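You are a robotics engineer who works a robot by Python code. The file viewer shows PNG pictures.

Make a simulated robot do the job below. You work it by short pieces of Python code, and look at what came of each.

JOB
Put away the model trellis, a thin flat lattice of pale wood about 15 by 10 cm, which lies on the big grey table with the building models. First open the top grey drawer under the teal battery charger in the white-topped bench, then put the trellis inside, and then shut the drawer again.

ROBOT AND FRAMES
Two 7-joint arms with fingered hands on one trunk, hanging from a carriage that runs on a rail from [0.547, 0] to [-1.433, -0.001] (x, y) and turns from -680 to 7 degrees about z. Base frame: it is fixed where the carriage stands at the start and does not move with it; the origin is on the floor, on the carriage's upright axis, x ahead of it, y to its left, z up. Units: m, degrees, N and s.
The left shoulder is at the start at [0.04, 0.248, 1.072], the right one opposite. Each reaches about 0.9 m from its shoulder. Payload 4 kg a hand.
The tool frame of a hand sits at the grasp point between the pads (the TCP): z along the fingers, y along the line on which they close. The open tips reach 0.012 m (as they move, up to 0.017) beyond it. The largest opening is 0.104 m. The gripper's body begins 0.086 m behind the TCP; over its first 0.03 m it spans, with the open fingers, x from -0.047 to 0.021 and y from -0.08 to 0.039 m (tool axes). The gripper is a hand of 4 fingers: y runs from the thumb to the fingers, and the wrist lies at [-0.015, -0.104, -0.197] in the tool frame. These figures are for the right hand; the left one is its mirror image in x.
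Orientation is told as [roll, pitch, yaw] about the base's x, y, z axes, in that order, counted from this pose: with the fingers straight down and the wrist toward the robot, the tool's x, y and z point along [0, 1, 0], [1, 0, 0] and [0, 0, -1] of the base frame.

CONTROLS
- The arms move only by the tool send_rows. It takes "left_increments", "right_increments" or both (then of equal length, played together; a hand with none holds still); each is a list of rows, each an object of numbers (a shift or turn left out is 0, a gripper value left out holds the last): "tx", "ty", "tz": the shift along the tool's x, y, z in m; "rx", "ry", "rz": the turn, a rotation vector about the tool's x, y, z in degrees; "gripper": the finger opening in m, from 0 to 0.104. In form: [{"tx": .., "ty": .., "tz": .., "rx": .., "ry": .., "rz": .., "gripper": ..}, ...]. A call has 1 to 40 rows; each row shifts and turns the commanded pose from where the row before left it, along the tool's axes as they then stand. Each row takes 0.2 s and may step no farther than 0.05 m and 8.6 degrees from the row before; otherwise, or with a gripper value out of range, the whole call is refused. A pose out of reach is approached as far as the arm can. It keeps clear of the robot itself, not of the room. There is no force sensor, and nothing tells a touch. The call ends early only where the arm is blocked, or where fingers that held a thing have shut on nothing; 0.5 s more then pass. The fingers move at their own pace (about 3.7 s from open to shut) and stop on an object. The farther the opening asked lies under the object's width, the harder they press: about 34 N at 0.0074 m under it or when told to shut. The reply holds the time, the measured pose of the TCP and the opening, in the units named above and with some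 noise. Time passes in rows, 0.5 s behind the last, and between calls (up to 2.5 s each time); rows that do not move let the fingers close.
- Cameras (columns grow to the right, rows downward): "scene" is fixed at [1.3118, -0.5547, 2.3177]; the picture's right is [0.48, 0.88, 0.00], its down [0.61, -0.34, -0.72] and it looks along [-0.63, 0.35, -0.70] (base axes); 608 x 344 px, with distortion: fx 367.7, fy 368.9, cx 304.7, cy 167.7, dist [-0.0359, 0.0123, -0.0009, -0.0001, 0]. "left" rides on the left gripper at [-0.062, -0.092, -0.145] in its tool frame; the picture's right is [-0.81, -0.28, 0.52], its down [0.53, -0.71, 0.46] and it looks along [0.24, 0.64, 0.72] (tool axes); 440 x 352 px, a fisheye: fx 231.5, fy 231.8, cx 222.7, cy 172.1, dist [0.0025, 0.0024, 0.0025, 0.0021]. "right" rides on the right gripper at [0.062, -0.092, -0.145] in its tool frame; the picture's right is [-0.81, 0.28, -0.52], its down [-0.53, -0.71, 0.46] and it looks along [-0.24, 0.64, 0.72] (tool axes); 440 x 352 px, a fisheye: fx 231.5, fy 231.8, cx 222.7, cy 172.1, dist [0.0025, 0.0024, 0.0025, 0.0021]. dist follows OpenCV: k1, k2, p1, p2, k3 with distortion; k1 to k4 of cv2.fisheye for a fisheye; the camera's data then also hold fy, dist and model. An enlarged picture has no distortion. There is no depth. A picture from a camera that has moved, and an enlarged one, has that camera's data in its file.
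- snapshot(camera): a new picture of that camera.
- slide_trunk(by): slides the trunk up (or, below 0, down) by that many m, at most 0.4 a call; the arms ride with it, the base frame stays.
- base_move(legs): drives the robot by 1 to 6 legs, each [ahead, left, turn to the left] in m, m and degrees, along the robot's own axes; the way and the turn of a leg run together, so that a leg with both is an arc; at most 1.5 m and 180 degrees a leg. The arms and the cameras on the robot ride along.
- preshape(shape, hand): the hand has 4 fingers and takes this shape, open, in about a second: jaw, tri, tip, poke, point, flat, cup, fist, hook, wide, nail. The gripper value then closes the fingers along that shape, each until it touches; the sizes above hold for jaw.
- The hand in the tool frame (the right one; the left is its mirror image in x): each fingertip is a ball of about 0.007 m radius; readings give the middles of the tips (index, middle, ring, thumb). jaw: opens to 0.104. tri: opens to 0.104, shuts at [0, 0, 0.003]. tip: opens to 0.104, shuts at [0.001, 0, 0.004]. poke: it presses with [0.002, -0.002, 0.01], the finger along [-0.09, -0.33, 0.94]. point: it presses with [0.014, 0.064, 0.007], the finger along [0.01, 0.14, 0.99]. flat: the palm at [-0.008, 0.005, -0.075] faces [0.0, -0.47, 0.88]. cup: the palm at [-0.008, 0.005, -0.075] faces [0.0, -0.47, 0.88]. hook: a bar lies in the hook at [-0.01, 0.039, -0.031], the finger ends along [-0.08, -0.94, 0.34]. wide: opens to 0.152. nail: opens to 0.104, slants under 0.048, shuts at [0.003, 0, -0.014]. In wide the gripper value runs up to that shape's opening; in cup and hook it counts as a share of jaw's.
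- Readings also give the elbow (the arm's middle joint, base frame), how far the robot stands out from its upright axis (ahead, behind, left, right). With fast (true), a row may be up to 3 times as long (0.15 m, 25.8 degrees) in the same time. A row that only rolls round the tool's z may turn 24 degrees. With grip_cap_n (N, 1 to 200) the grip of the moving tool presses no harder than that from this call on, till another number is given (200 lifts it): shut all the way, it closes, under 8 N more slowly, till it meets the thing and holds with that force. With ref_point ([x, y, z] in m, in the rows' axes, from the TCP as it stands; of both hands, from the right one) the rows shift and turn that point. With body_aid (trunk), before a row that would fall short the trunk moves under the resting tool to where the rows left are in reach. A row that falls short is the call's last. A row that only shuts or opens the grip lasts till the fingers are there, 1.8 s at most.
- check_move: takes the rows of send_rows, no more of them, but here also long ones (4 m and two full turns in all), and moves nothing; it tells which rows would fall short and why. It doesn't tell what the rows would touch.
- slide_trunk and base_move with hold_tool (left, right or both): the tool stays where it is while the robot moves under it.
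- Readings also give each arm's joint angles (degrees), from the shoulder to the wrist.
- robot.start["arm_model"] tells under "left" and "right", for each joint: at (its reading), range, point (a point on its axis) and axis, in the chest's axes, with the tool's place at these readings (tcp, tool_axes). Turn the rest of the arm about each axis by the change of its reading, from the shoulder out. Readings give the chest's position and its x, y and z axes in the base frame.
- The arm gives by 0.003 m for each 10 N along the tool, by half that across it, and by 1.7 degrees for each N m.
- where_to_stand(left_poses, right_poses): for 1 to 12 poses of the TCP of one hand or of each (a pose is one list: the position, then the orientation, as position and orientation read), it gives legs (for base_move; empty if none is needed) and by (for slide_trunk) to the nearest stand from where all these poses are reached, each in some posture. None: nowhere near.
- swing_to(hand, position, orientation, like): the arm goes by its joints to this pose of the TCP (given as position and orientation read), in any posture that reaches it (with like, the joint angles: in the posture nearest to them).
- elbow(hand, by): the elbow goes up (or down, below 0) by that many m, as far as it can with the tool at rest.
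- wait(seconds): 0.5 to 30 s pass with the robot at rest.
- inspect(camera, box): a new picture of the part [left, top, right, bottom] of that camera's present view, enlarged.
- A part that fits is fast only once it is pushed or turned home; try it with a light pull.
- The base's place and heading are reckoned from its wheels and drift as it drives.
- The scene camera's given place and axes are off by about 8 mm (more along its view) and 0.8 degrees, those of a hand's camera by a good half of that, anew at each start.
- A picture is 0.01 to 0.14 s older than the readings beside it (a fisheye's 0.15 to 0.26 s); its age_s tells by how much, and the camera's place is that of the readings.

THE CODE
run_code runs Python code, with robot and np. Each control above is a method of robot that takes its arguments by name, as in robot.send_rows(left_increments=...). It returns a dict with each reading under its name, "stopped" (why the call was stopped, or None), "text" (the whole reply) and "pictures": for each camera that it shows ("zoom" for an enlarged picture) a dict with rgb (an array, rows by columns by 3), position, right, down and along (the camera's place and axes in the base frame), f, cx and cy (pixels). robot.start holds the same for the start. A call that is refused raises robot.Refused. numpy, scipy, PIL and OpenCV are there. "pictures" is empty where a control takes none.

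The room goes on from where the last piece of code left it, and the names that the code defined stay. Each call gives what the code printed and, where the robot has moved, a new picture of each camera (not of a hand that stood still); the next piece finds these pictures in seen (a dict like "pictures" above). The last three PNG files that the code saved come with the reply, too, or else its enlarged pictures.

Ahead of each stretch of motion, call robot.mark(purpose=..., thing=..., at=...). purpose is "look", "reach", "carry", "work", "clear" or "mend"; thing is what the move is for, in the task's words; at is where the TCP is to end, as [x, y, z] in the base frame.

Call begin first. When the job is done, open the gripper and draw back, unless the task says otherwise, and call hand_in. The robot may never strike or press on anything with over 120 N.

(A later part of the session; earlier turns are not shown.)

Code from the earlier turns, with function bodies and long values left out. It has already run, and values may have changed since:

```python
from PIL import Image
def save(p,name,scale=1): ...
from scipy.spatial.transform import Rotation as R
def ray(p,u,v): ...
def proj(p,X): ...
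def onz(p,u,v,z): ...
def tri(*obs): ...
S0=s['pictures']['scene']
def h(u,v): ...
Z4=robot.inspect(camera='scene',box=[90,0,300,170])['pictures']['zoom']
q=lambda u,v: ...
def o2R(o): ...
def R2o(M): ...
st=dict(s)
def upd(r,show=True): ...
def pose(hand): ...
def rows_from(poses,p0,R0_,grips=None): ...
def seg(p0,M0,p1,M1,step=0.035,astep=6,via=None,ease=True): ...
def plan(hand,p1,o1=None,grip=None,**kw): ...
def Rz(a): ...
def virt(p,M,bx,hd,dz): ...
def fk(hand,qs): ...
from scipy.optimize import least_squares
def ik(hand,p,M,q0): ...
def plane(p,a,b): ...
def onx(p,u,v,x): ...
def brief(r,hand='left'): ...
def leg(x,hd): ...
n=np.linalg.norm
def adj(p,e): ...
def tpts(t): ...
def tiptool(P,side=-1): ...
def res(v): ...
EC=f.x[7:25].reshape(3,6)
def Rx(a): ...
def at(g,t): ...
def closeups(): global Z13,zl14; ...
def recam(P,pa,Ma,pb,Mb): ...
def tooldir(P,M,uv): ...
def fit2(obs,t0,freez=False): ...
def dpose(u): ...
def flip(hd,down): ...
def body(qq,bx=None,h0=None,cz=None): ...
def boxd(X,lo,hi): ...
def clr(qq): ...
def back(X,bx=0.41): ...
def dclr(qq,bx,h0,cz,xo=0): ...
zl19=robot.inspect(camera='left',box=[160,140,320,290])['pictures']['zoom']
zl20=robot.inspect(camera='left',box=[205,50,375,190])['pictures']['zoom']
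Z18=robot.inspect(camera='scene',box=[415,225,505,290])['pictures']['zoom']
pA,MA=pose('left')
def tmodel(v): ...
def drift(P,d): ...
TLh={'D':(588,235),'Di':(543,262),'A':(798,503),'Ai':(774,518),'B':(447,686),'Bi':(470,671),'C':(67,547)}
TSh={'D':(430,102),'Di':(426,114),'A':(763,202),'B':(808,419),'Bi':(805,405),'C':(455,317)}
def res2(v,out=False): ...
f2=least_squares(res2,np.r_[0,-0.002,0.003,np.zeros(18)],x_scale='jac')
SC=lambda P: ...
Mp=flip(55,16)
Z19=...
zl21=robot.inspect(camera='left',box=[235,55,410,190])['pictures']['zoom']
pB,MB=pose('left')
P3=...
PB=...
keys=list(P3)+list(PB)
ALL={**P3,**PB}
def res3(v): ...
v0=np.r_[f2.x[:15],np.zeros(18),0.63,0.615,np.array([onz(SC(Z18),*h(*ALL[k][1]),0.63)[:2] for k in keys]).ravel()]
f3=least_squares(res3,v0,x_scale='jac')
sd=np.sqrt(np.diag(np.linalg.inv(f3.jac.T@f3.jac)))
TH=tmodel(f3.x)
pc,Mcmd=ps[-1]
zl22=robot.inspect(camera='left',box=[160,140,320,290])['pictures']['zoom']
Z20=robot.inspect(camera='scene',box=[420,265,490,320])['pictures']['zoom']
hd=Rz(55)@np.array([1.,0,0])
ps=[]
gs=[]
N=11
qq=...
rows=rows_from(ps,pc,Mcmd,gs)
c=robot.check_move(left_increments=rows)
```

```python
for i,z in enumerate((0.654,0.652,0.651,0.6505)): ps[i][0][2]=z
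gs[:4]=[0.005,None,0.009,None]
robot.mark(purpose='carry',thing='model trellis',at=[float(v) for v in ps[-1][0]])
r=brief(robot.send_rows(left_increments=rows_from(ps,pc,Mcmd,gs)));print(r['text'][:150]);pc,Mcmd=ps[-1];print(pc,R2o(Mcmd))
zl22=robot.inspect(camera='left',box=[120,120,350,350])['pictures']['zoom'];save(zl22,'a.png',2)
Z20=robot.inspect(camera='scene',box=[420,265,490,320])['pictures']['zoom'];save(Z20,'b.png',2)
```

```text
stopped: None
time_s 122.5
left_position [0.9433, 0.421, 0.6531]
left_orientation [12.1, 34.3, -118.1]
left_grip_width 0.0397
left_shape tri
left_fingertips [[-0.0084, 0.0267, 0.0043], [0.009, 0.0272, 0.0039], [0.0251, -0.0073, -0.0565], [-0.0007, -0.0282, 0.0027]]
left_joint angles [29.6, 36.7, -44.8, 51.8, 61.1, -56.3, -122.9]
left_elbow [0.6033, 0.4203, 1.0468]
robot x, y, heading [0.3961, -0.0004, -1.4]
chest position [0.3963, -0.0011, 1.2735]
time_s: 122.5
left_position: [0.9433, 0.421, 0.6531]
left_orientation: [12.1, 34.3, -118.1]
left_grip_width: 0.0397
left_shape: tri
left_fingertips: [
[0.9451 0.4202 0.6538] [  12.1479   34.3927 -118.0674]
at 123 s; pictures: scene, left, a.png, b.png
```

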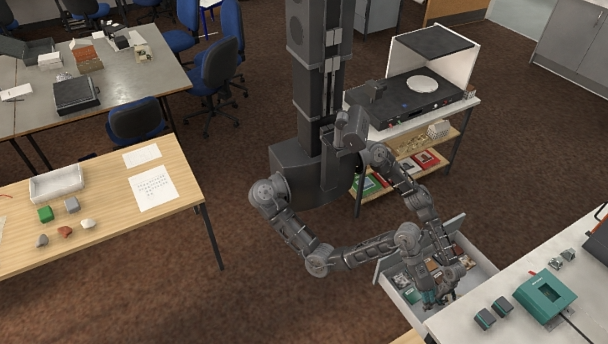

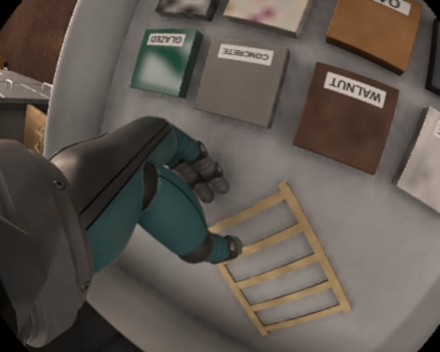

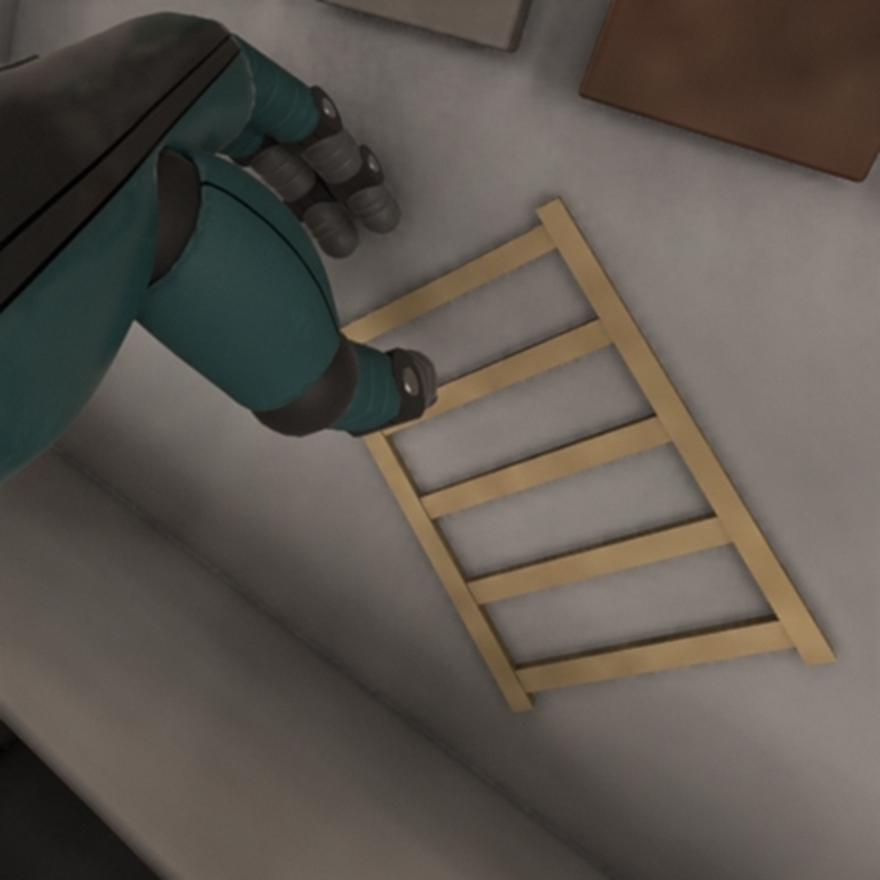

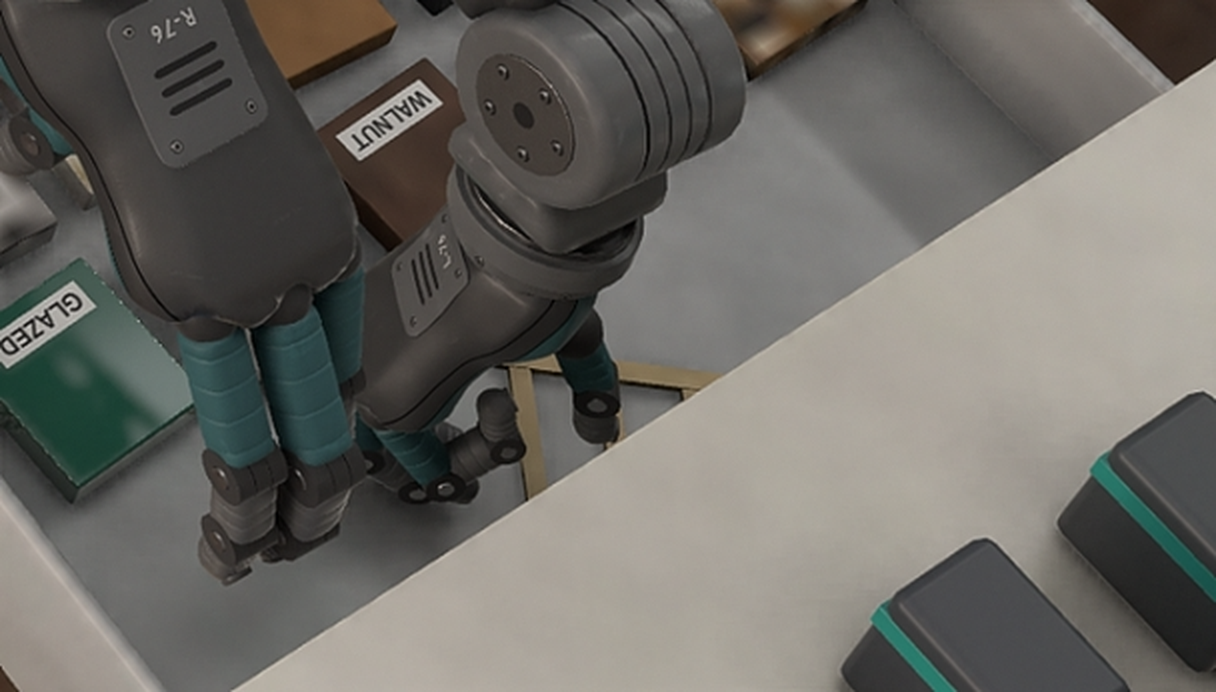

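```python
t,e=fit2([(adj(zl22,EC[0]),{'D':(560,199),'Di':(536,210),'A':(836,660),'Ai':(807,666),'B':(513,713),'Bi':(533,710)})],[0.99,0.48,0.626,55,0.075,0.053,0.008],True);print(t,e,{k:v for k,v in tpts(t).items() if len(k)==1})
Mq=flip(1.3,4);Q0=np.array([0.60,0.466,0.731])
def path(p0,M0,ctrl,M1,step,u0=0.15,u1=0.95):
    pts=seg(p0,M0,ctrl[-1],M0,step=step,via=ctrl[:-1]);rv=R.from_matrix(M1@M0.T).as_rotvec();N=len(pts);o=[]
    for i,(x,_) in enumerate(pts):
        u=np.clip(((i+1)/N-u0)/(u1-u0),0,1);u=0.5*u+0.5*(0.5-0.5*np.cos(np.pi*u));o.append((x,R.from_rotvec(rv*u).as_matrix()@M0))
    return o
ps=path(pc,Mcmd,[[0.90,0.42,0.80],[0.84,0.47,1.0],[0.56,0.51,0.99],[0.585,0.48,0.84],Q0],Mq,0.042)
dirq=Rz(1.3)@np.array([1.,0,0])
push=seg(Q0,Mq,Q0+dirq*0.43,Mq,step=0.08)
qq=np.array(st['left_joint angles'])
for x,Y in ps+push:
    a,B=virt(x,Y,0.396,-1.45,1.2735);qq,e=ik('left',a,B,qq);print(qq.round(),round(e,2),*dclr(qq,0.396,-1.45,1.2735,0.007)[:7])
print(len(ps),robot.check_move(left_increments=rows_from(ps+push,pc,Mcmd))['text'])
```

```text
[ 0.9902  0.4843  0.6226 52.9232  0.075   0.053   0.008 ] 0.4909785632169701 {'A': array([0.9932, 0.5761, 0.6226]), 'B': array([1.0777, 0.5122, 0.6226]), 'C': array([0.9873, 0.3925, 0.6226]), 'D': array([0.9027, 0.4564, 0.6226])}
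[  28.   40.  -44.   57.   61.  -58. -120.] 0.0 [0.94   0.4204 0.6703] elbow [0.5915 0.4337 1.0518] panel 0.1 top 0.04
[  27.   43.  -44.   64.   61.  -60. -117.] 0.0 [0.9337 0.4212 0.69  ] elbow [0.5805 0.4499 1.0589] panel 0.109 top 0.047
[  25.   47.  -43.   71.   61.  -62. -114.] 0.0 [0.9258 0.4229 0.7128] elbow [0.5689 0.4667 1.0686] panel 0.122 top 0.055
[  23.   52.  -42.   79.   61.  -63. -111.] 0.0 [0.9159 0.4254 0.7383] elbow [0.5536 0.4863 1.082 ] panel 0.133 top 0.063
[  20.   57.  -41.   87.   61.  -62. -109.] 0.0 [0.9035 0.4291 0.7659] elbow [0.5367 0.5067 1.1005] panel 0.134 top 0.061
[  17.   64.  -40.   96.   61.  -61. -106.] 0.0 [0.888  0.4338 0.7947] elbow [0.5188 0.5274 1.1256] panel 0.118 top 0.074
[  13.   71.  -39.  104.   61.  -58. -104.] 0.0 [0.8689 0.4395 0.8239] elbow [0.5007 0.5474 1.1608] panel 0.104 top 0.093
[  10.   81.  -40.  113.   60.  -52. -100.] 0.0 [0.8456 0.4462 0.852 ] elbow [0.4849 0.564  1.21  ] panel 0.085 top 0.12
[  8.  93. -43. 121.  57. -44. -95.] 0.0 [0.8179 0.4535 0.8777] elbow [0.4734 0.5716 1.2714] panel 0.062 top 0.155
[  9. 104. -50. 128.  49. -35. -87.] 0.0 [0.7861 0.4611 0.8992] elbow [0.4615 0.5677 1.3293] panel 0.043 top 0.195
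[ 14. 112. -62. 135.  34. -29. -78.] 0.0 [0.7505 0.4687 0.9147] elbow [0.4408 0.5591 1.3681] panel 0.035 top 0.235
[ 24. 117. -78. 139.  14. -26. -69.] 0.0 [0.7126 0.4754 0.9218] elbow [0.4082 0.5515 1.3851] panel 0.033 top 0.275
[ 35. 120. -96. 141.  -7. -25. -63.] 0.0 [0.6748 0.4806 0.9185] elbow [0.3697 0.5451 1.384 ] panel 0.029 top 0.312
[  46.  122. -115.  140.  -28.  -24.  -57.] 0.0 [0.6411 0.4834 0.9034] elbow [0.3335 0.5397 1.3674] panel 0.033 top 0.342
[  57.  122. -131.  135.  -48.  -25.  -49.] 0.0 [0.6163 0.4834 0.8786] elbow [0.3111 0.5379 1.3407] panel 0.046 top 0.362
[  64.  118. -143.  129.  -63.  -29.  -41.] 0.0 [0.6018 0.4813 0.849 ] elbow [0.3164 0.5453 1.3122] panel 0.058 top 0.374
[  58.  105. -146.  123.  -69.  -44.  -32.] 0.0 [0.5955 0.478  0.8195] elbow [0.3817 0.5672 1.2863] panel 0.063 top 0.381
[  52.   92. -146.  117.  -69.  -55.  -28.] 0.0 [0.5942 0.4744 0.7923] elbow [0.4376 0.5723 1.2512] panel 0.057 top 0.384
[  47.   83. -146.  111.  -67.  -63.  -26.] 0.0 [0.5954 0.4711 0.7683] elbow [0.4732 0.5668 1.2177] panel 0.051 top 0.384
[  44.   77. -145.  106.  -66.  -68.  -24.] 0.0 [0.5977 0.4683 0.7479] elbow [0.4949 0.5579 1.1903] panel 0.05 top 0.383
[  42.   73. -144.  103.  -63.  -69.  -23.] 0.0 [0.6   0.466 0.731] elbow [0.5063 0.5504 1.1726] panel 0.048 top 0.382
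[  46.   74. -143.  103.  -62.  -63.  -25.] 0.0 [0.6413 0.4669 0.731 ] elbow [0.5111 0.552  1.1809] panel 0.007 top 0.341
[  52.   74. -140.  102.  -58.  -55.  -27.] 0.0 [0.7019 0.4683 0.731 ] elbow [0.5221 0.551  1.1867] panel -0.025 top 0.281
[  57.   71. -137.   97.  -52.  -47.  -28.] 0.0 [0.7757 0.47   0.731 ] elbow [0.5435 0.5445 1.1864] panel -0.041 top 0.207
[  62.   66. -135.   90.  -47.  -39.  -29.] 0.0 [0.8542 0.4718 0.731 ] elbow [0.5745 0.5304 1.181 ] panel -0.031 top 0.13
[  64.   59. -133.   80.  -43.  -32.  -27.] 0.0 [0.928  0.4734 0.731 ] elbow [0.6075 0.5091 1.1718] panel -0.005 top 0.06
[  64.   52. -130.   69.  -42.  -25.  -24.] 0.0 [0.9885 0.4748 0.731 ] elbow [0.6341 0.4847 1.1593] panel 0.051 top 0.017
[  62.   47. -127.   59.  -45.  -20.  -19.] 0.0 [1.0299 0.4758 0.731 ] elbow [0.65   0.4634 1.1457] panel 0.081 top 0.016
21 every row is in reach
left fingertips at the last pose, as now bent (base frame): [[1.031, 0.484, 0.702], [1.032, 0.467, 0.702], [0.975, 0.45, 0.741], [1.034, 0.476, 0.757]]
at 123 s; pictures: scene
```

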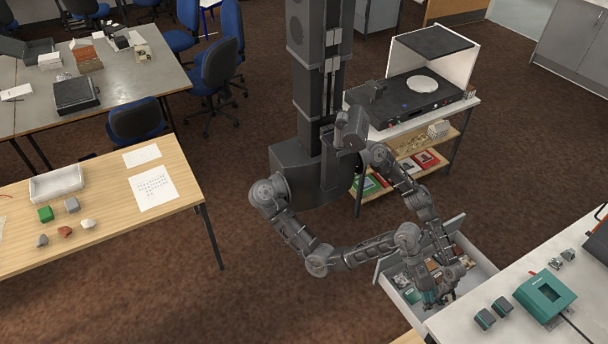

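```python
opts={'f0_4':(flip(1.3,4),[0.60,0.466,0.731]),'f20_20':(flip(20,20),[0.62,0.59,0.75]),'f35_25':(flip(35,25),[0.62,0.60,0.74]),'f30_20c':(flip(30,20),[0.60,0.466,0.728]),'f40_10c':(flip(40,10),[0.60,0.466,0.73]),'u45':(o2R([0,-45,0]),[0.61,0.47,0.775]),'u40y':(o2R([0,-40,-20]),[0.61,0.47,0.775]),
'side':(R.from_euler('y',-50,degrees=True).as_matrix()@o2R([0,20,-90]),[0.61,0.47,0.77]),'side0':(R.from_euler('y',-50,degrees=True).as_matrix()@o2R([0,0,-90]),[0.61,0.47,0.77])}
for k,(Mo,Qo) in opts.items():
    Qo=np.array(Qo)
    pp=path(pc,Mcmd,[[0.90,0.42,0.80],[0.84,0.47,0.99],[0.57,Qo[1]+0.04,0.98],[0.595,Qo[1]+0.01,0.85],Qo],Mo,0.042)
    pp+=seg(Qo,Mo,[1.02,Qo[1]+0.009,Qo[2]],Mo,step=0.06)
    qq=np.array(st['left_joint angles']);Qs=[qq];E=[];el=[]
    for x,Y in pp:
        a,B=virt(x,Y,0.396,-1.45,1.2735);qq,e=ik('left',a,B,qq);Qs.append(qq);E.append(e);el.append(fk('left',qq)[2][3])
    Qs=np.array(Qs);el=np.array(el);print(k,np.abs(np.diff(Qs,axis=0)).sum(0).round(),round(max(E),2),'elbow path',n(np.diff(el,axis=0),axis=1).sum().round(2),(el[:,2].max()+1.27).round(2),qq.round())
```

```text
f0_4 [ 99. 156. 126. 167. 158. 134. 113.] 0.0 elbow path 0.95 1.38 [  61.   49. -125.   62.  -44.  -20.  -23.]
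f20_20 [123. 162. 127. 160. 250.  97. 180.] 0.04 elbow path 1.06 1.4 [  75.   46. -146.   51.   84.   -5. -121.]
f35_25 [ 88. 161. 117. 167. 204.  74. 171.] 0.0 elbow path 0.96 1.41 [  64.   45. -119.   42.   85.  -24. -127.]
f30_20c [ 70. 149.  77. 172. 153.  77. 143.] 0.38 elbow path 0.86 1.39 [ 49.  47. -88.  63.  33. -39. -98.]
f40_10c [ 72. 147.  65. 174. 130.  78. 137.] 1.16 elbow path 0.85 1.37 [ 39.  41. -73.  60.  10. -48. -83.]
u45 [203. 109. 140. 123. 161. 106. 140.] 21.16 elbow path 1.0 1.31 [ 169.  146. -146.   78.  104.  -46.  -73.]
u40y [204. 109. 138. 119. 161.  92. 119.] 19.12 elbow path 1.0 1.33 [ 169.  146. -146.   78.  105.  -57.  -80.]
side [191. 109. 124. 128. 114. 119. 148.] 19.91 elbow path 1.09 1.38 [ 169.  146. -146.   85.   84.  -67. -139.]
side0 [192. 109. 127. 123. 156. 108. 106.] 19.31 elbow path 1.03 1.36 [ 169.  146. -146.   82.   93.  -75. -145.]
at 123 s; pictures: none, as the robot has not moved
```

```python
robot.mark(purpose='clear',thing='model trellis',at=[float(v) for v in ps[7][0]])
rows=rows_from(ps,pc,Mcmd)
print(max(n([r_['rx'],r_['ry'],r_['rz']]) for r_ in rows),max(n([r_['tx'],r_['ty'],r_['tz']]) for r_ in rows))
robot.mark(purpose='reach',thing='front of the top grey drawer',at=[0.66,0.467,0.731])
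r=brief(robot.send_rows(left_increments=rows));pc,Mcmd=ps[-1]
zl23=robot.inspect(camera='left',box=[130,120,370,340])['pictures']['zoom'];save(zl23,'a.png',2)
Z21=robot.inspect(camera='scene',box=[330,190,550,334])['pictures']['zoom'];save(Z21,'b.png',2)
```

```text
5.350766590734198 0.039477607228988486
stopped: None
time_s 127.2
left_position [0.6014, 0.4671, 0.7309]
left_orientation [2.8, 86.2, -176.1]
left_grip_width 0.0397
left_shape tri
left_fingertips [[-0.0084, 0.0267, 0.0043], [0.009, 0.0272, 0.0039], [0.0251, -0.0073, -0.0565], [-0.0007, -0.0282, 0.0027]]
left_joint angles [24.2, 77.2, -123.1, 102.8, -67.8, -63.9, -25.4]
left_elbow [0.4774, 0.5584, 1.1791]
robot x, y, heading [0.3961, -0.0004, -1.4]
chest position [0.3964, -0.0011, 1.2734]
at 127 s; pictures: scene, left, a.png, b.png
```

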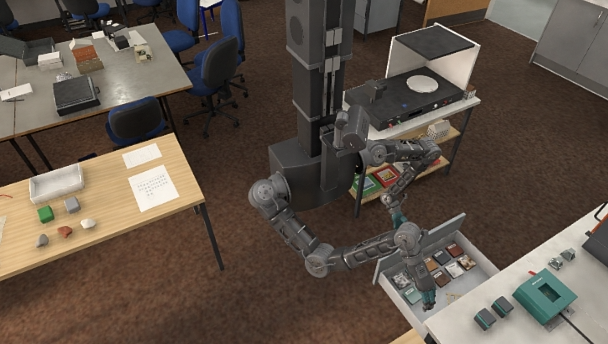

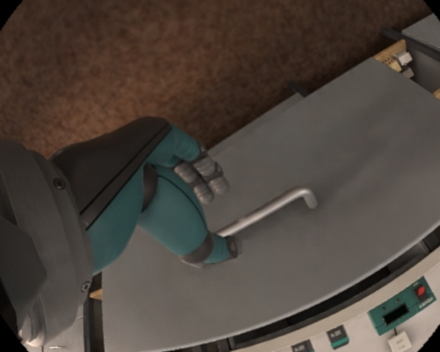

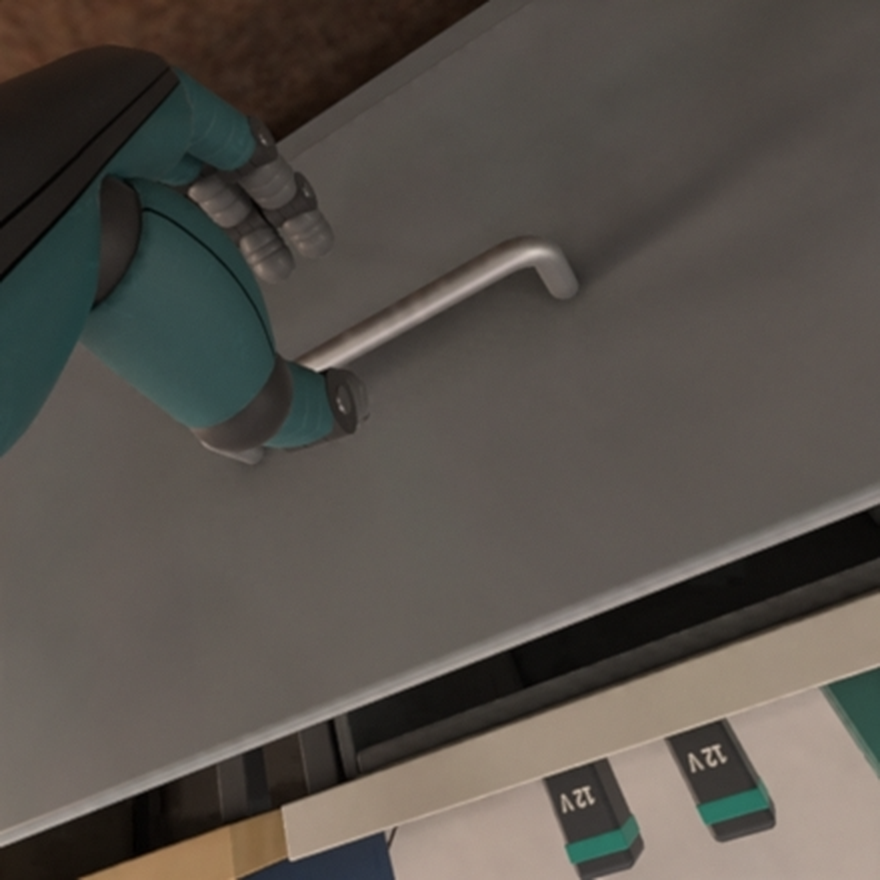

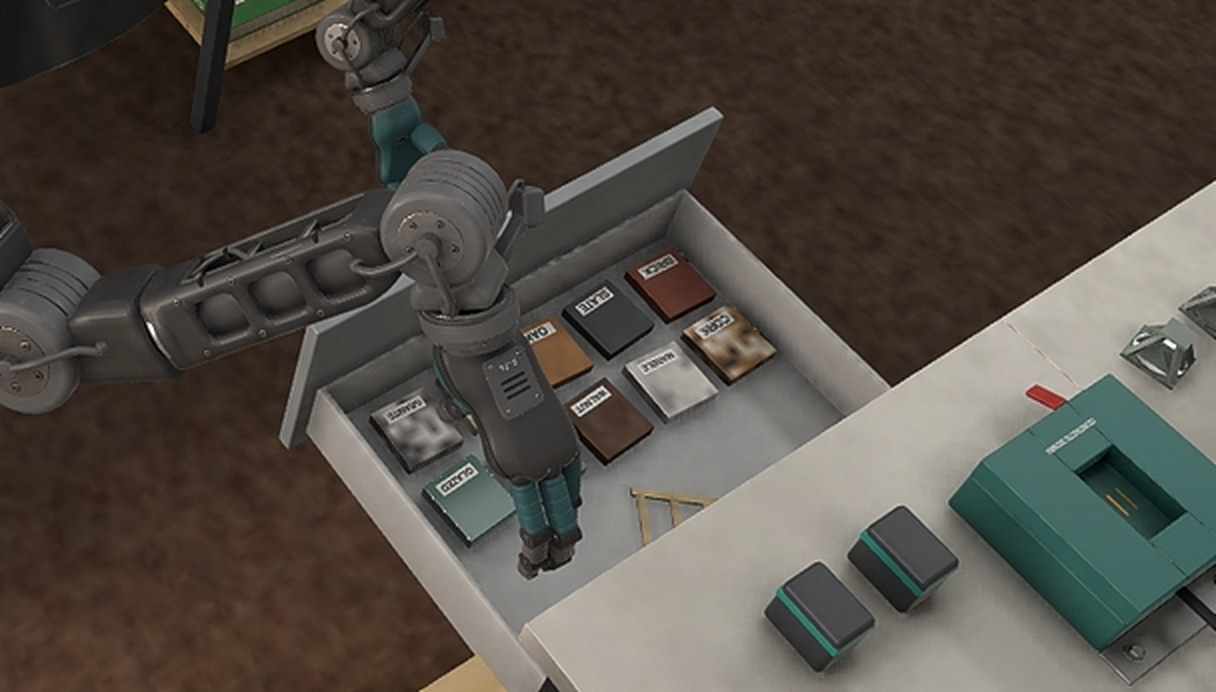

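```python
A_=adj(zl23,EC[0]);root=onz(A_,*h(566,287),0.7295);print('root',root,'bar',onz(A_,*h(400,317),0.7295))
robot.mark(purpose='work',thing='top grey drawer',at=[1.021,0.476,0.731])
xs=list(np.cumsum([0.008,0.014,0.014,0.01,0.007,0.006,0.006,0.008,0.012,0.017,0.022]+[0.026]*8+[0.022,0.018,0.013,0.009,0.005]))
ps=[(Q0+dirq*d,Mq) for d in xs];print(ps[-1][0])
if abs(root[0]-0.671)<0.01:
    r=brief(robot.send_rows(left_increments=rows_from(ps,pc,Mcmd)));pc,Mcmd=ps[-1]
    L9=robot.snapshot(camera='left')['pictures']['left'];save(L9,'a.png',2)
```

```text
root [0.6692 0.5367 0.7295] bar [0.6326 0.4846 0.7295]
[0.9989 0.4751 0.731 ]
stopped: None
time_s 132.4
left_position [0.9975, 0.4738, 0.7287]
left_orientation [3.4, 86.1, -175.4]
left_grip_width 0.0397
left_shape tri
left_fingertips [[-0.0084, 0.0267, 0.0043], [0.009, 0.0272, 0.0039], [0.0251, -0.0073, -0.0565], [-0.0015, -0.0285, 0.0033]]
left_joint angles [50.0, 55.3, -106.4, 66.7, -41.3, -18.7, -38.5]
left_elbow [0.6038, 0.4927, 1.1279]
robot x, y, heading [0.3961, -0.0004, -1.4]
chest position [0.397, 0.0002, 1.2736]
at 132 s; pictures: scene, left, a.png
```

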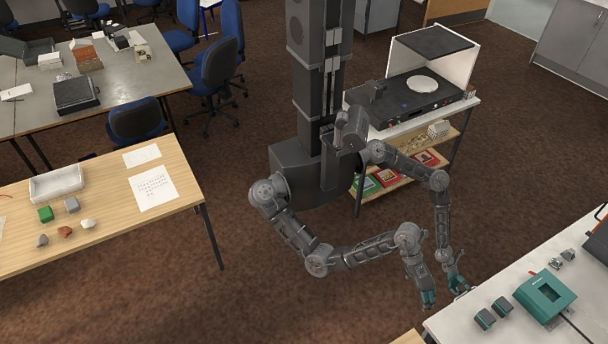

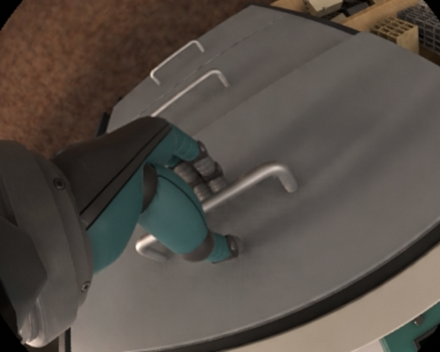

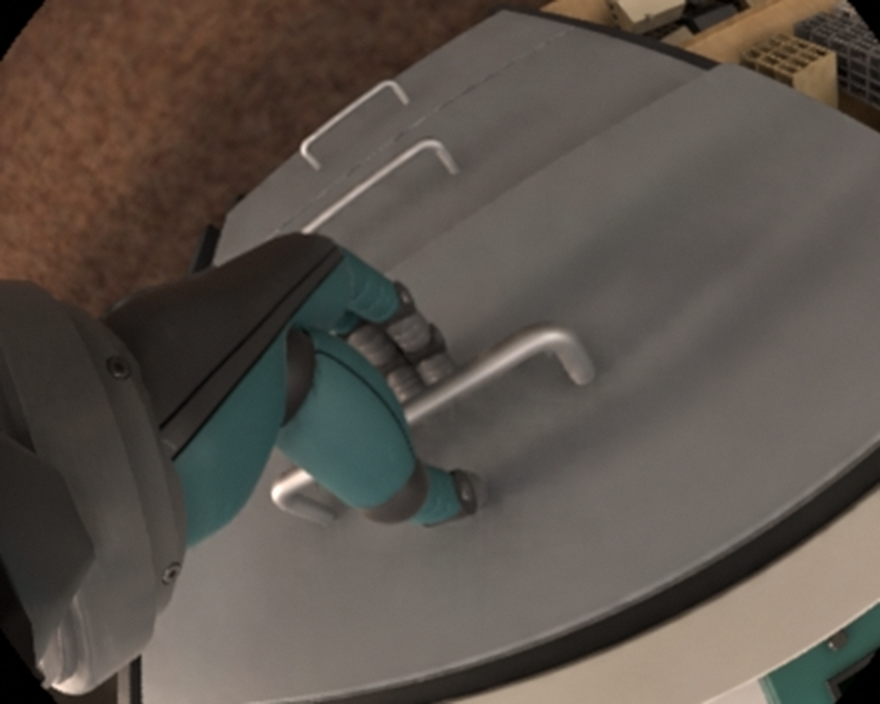

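```python
A_=adj(L9,EC[0]);print('root',onz(A_,*h(584,376),0.7295))
ps=[(pc+dirq*d,Mq) for d in np.cumsum([0.004,0.005,0.005,0.004,0.003,0.003,0.002])]
r=brief(robot.send_rows(left_increments=rows_from(ps,pc,Mcmd)));pc,Mcmd=ps[-1];print(pc)
L10=robot.snapshot(camera='left')['pictures']['left'];save(L10,'a.png',2)
zl24=robot.inspect(camera='left',box=[300,0,400,80])['pictures']['zoom'];save(zl24,'b.png',2)
```

```text
root [1.0101 0.5341 0.7295]
stopped: None
time_s 134.3
left_position [1.0132, 0.4753, 0.726]
left_orientation [2.3, 86.4, -176.4]
left_grip_width 0.0419
left_shape tri
left_fingertips [[-0.0084, 0.0267, 0.0043], [0.009, 0.0272, 0.0039], [0.0251, -0.0073, -0.0565], [0.001, -0.0305, 0.0036]]
left_joint angles [49.3, 52.3, -104.2, 61.4, -43.3, -16.2, -36.8]
left_elbow [0.6137, 0.4813, 1.1247]
robot x, y, heading [0.396, -0.0004, -1.3]
chest position [0.3952, -0.0002, 1.2744]
[1.0249 0.4756 0.731 ]
at 134 s; pictures: scene, left, a.png, b.png
```

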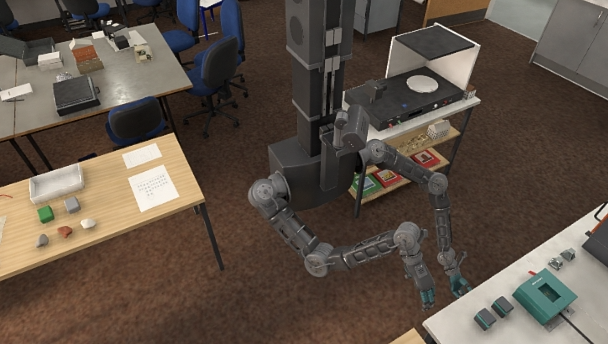

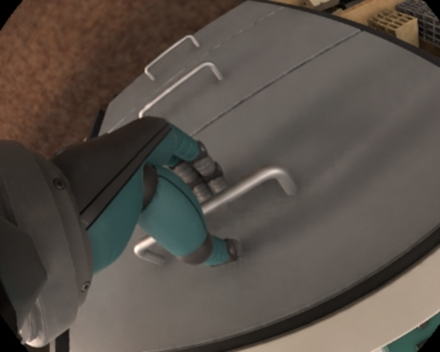

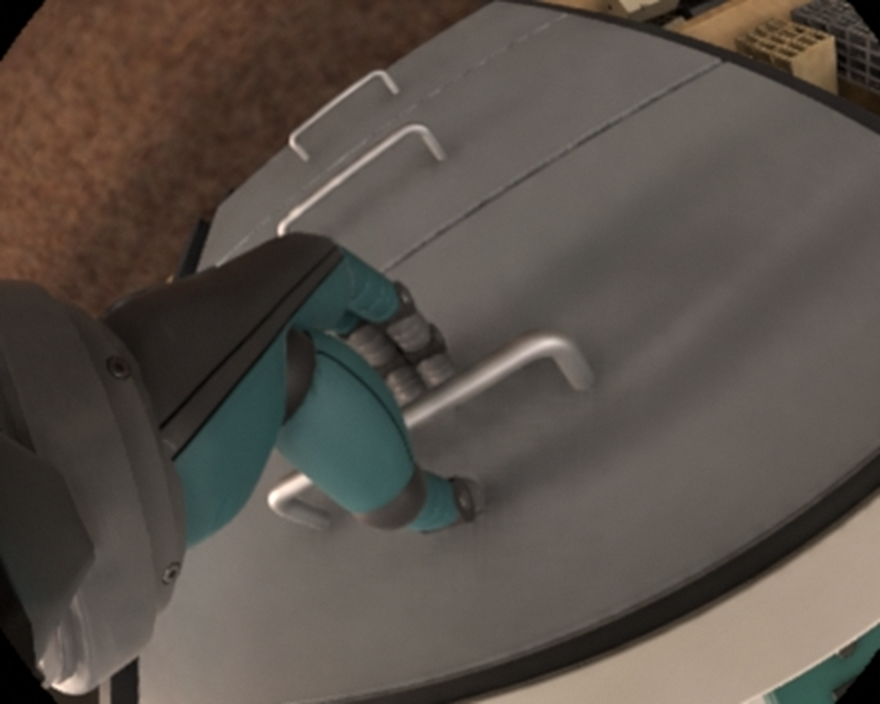

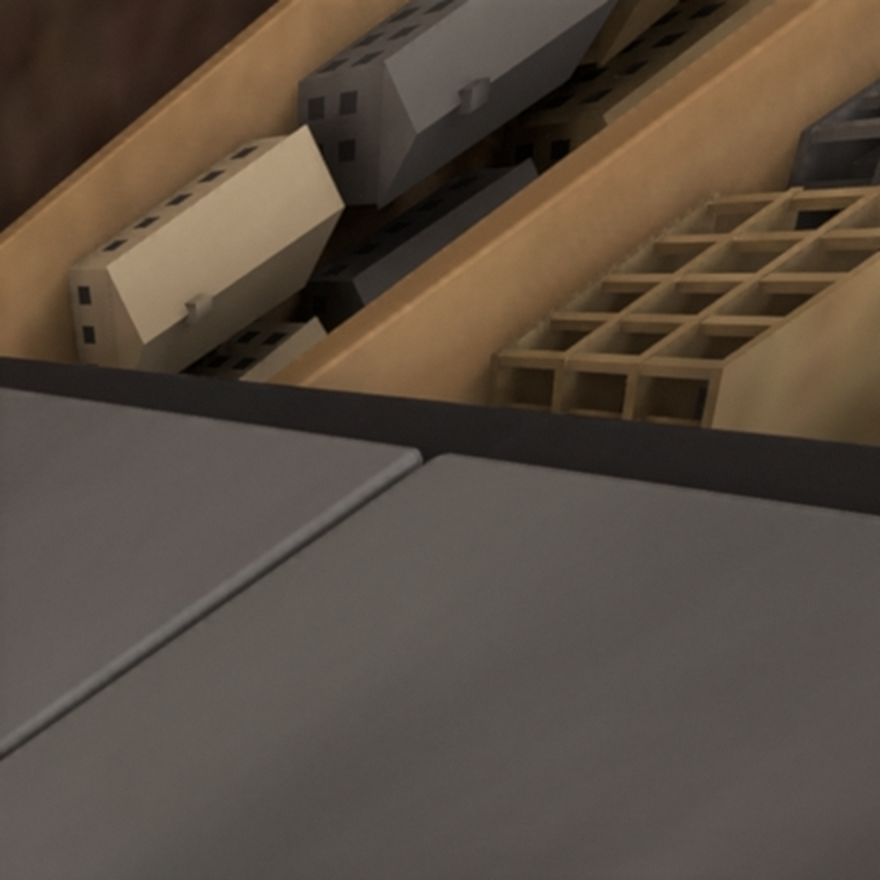

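```python
end=pc-dirq*0.2+[0,0,0.02]
robot.mark(purpose='clear',thing='top grey drawer',at=[float(v) for v in end])
ps=[(pc-dirq*d,Mq) for d in (0.007,0.018,0.035,0.06)]
ps+=[(pc-dirq*d+[0,0,z],Mq) for d,z in ((0.09,0.002),(0.12,0.006),(0.15,0.011),(0.175,0.016),(0.192,0.019),(0.2,0.02))]
rows=rows_from(ps,pc,Mcmd,[None,None,None,0.1]+[None]*6)
r=brief(robot.send_rows(left_increments=rows,grip_cap_n=200))
L11=robot.snapshot(camera='left')['pictures']['left'];save(L11,'a.png',2)
S9=robot.snapshot(camera='scene')['pictures']['scene']
Za=robot.inspect(camera='scene',box=[90,0,300,170])['pictures']['zoom']
Image.fromarray(np.vstack([np.hstack([S0['rgb'],S9['rgb']]),np.hstack([Z4['rgb'],Za['rgb']])])).save('b.png')
u=proj(L11,[1.02,0.74,0.59]);print(u)
save(robot.inspect(camera='left',box=[int(u[0]-45),max(0,int(u[1]-40)),min(440,int(u[0]+45)),int(u[1]+40)])['pictures']['zoom'],'c.png',1.5)
```

```text
stopped: None
time_s 136.7
left_position [0.8249, 0.4714, 0.7492]
left_orientation [2.9, 86.1, -175.9]
left_grip_width 0.0953
left_shape tri
left_fingertips [[-0.0092, 0.0573, 0.0033], [0.0095, 0.0574, 0.0047], [0.0251, -0.0073, -0.0565], [0.0005, -0.0581, 0.0014]]
left_joint angles [41.6, 75.4, -109.7, 97.2, -48.8, -36.0, -38.9]
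left_elbow [0.5156, 0.5511, 1.1845]
robot x, y, heading [0.3961, -0.0004, -1.4]
chest position [0.3972, -0.0001, 1.2728]
[374.2712 110.7379]
at 137 s; pictures: scene, left, a.png, b.png, c.png
```

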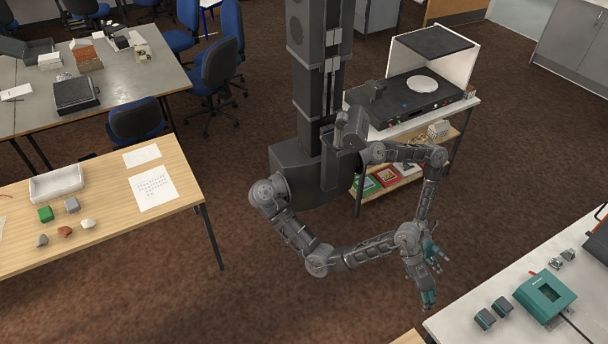

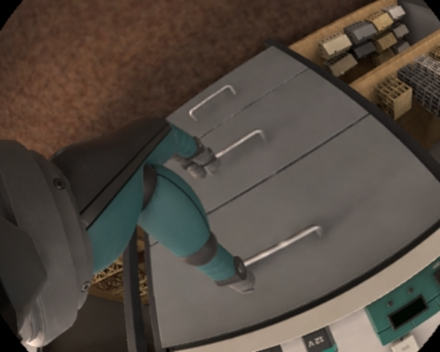

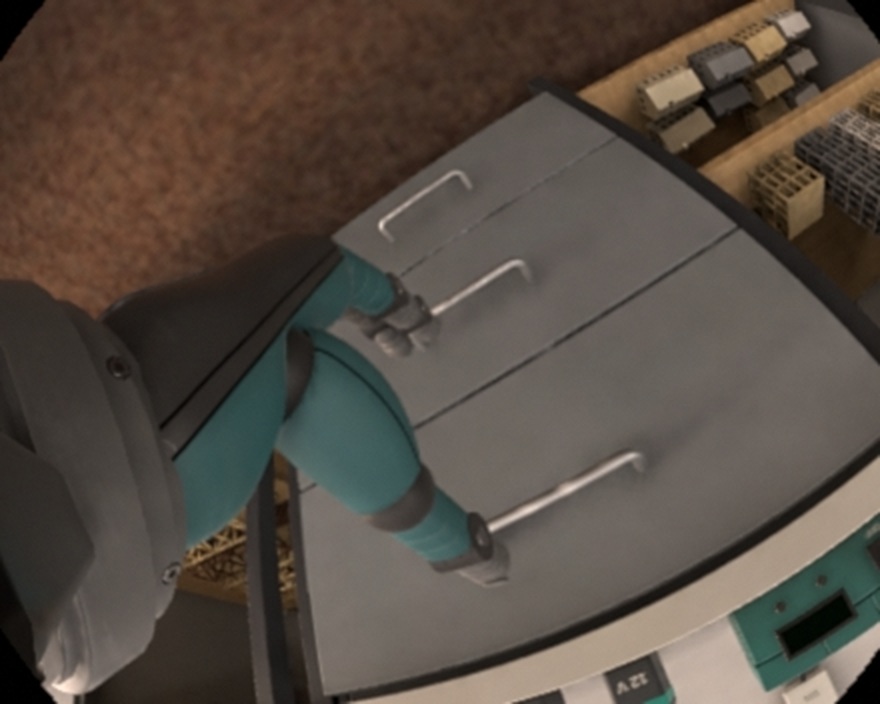

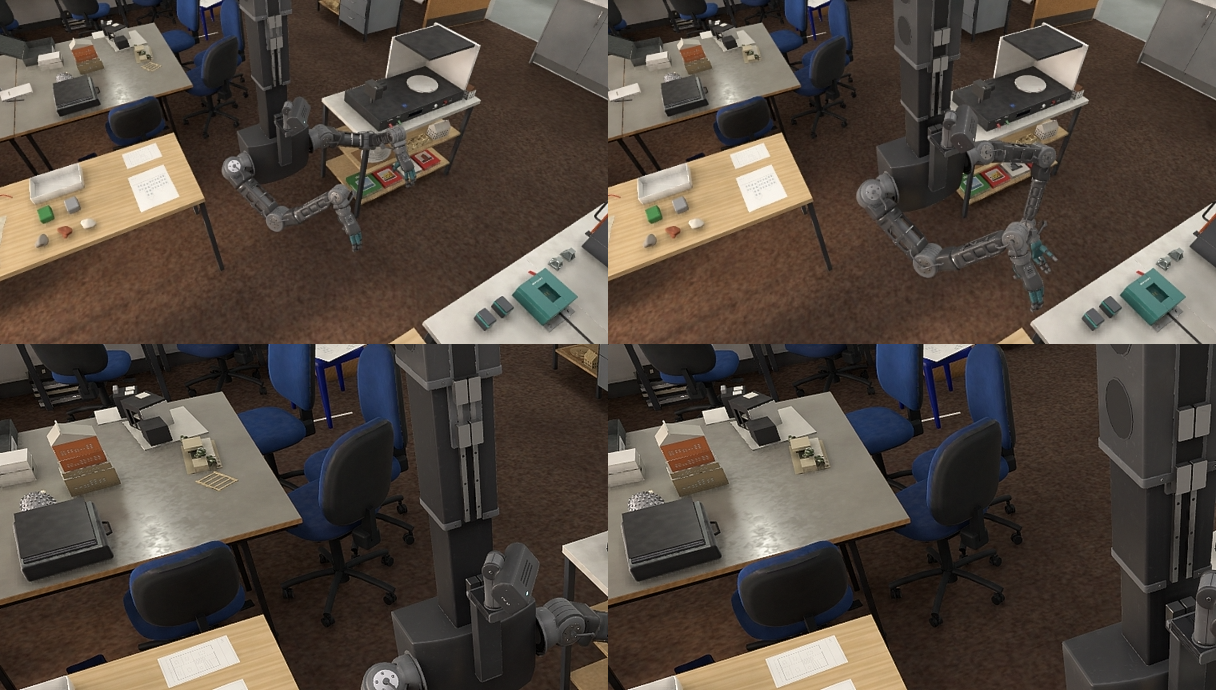

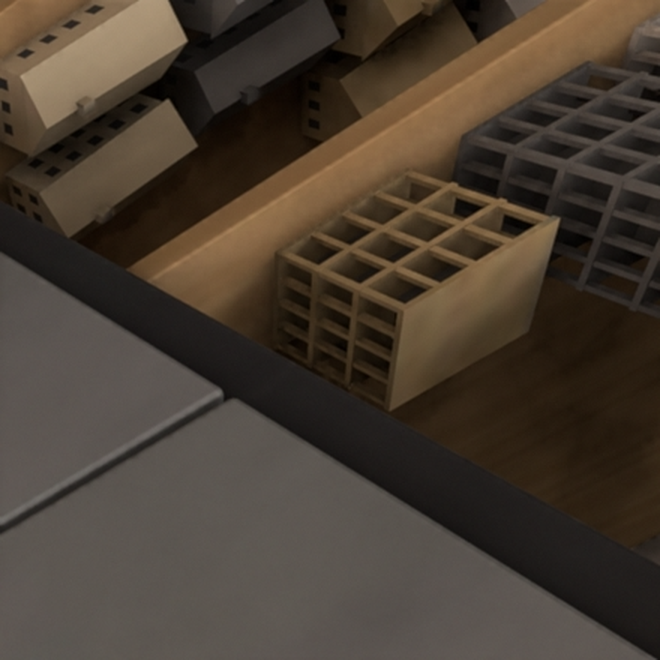

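Request:
hand_in()

```text
Handed in.
```

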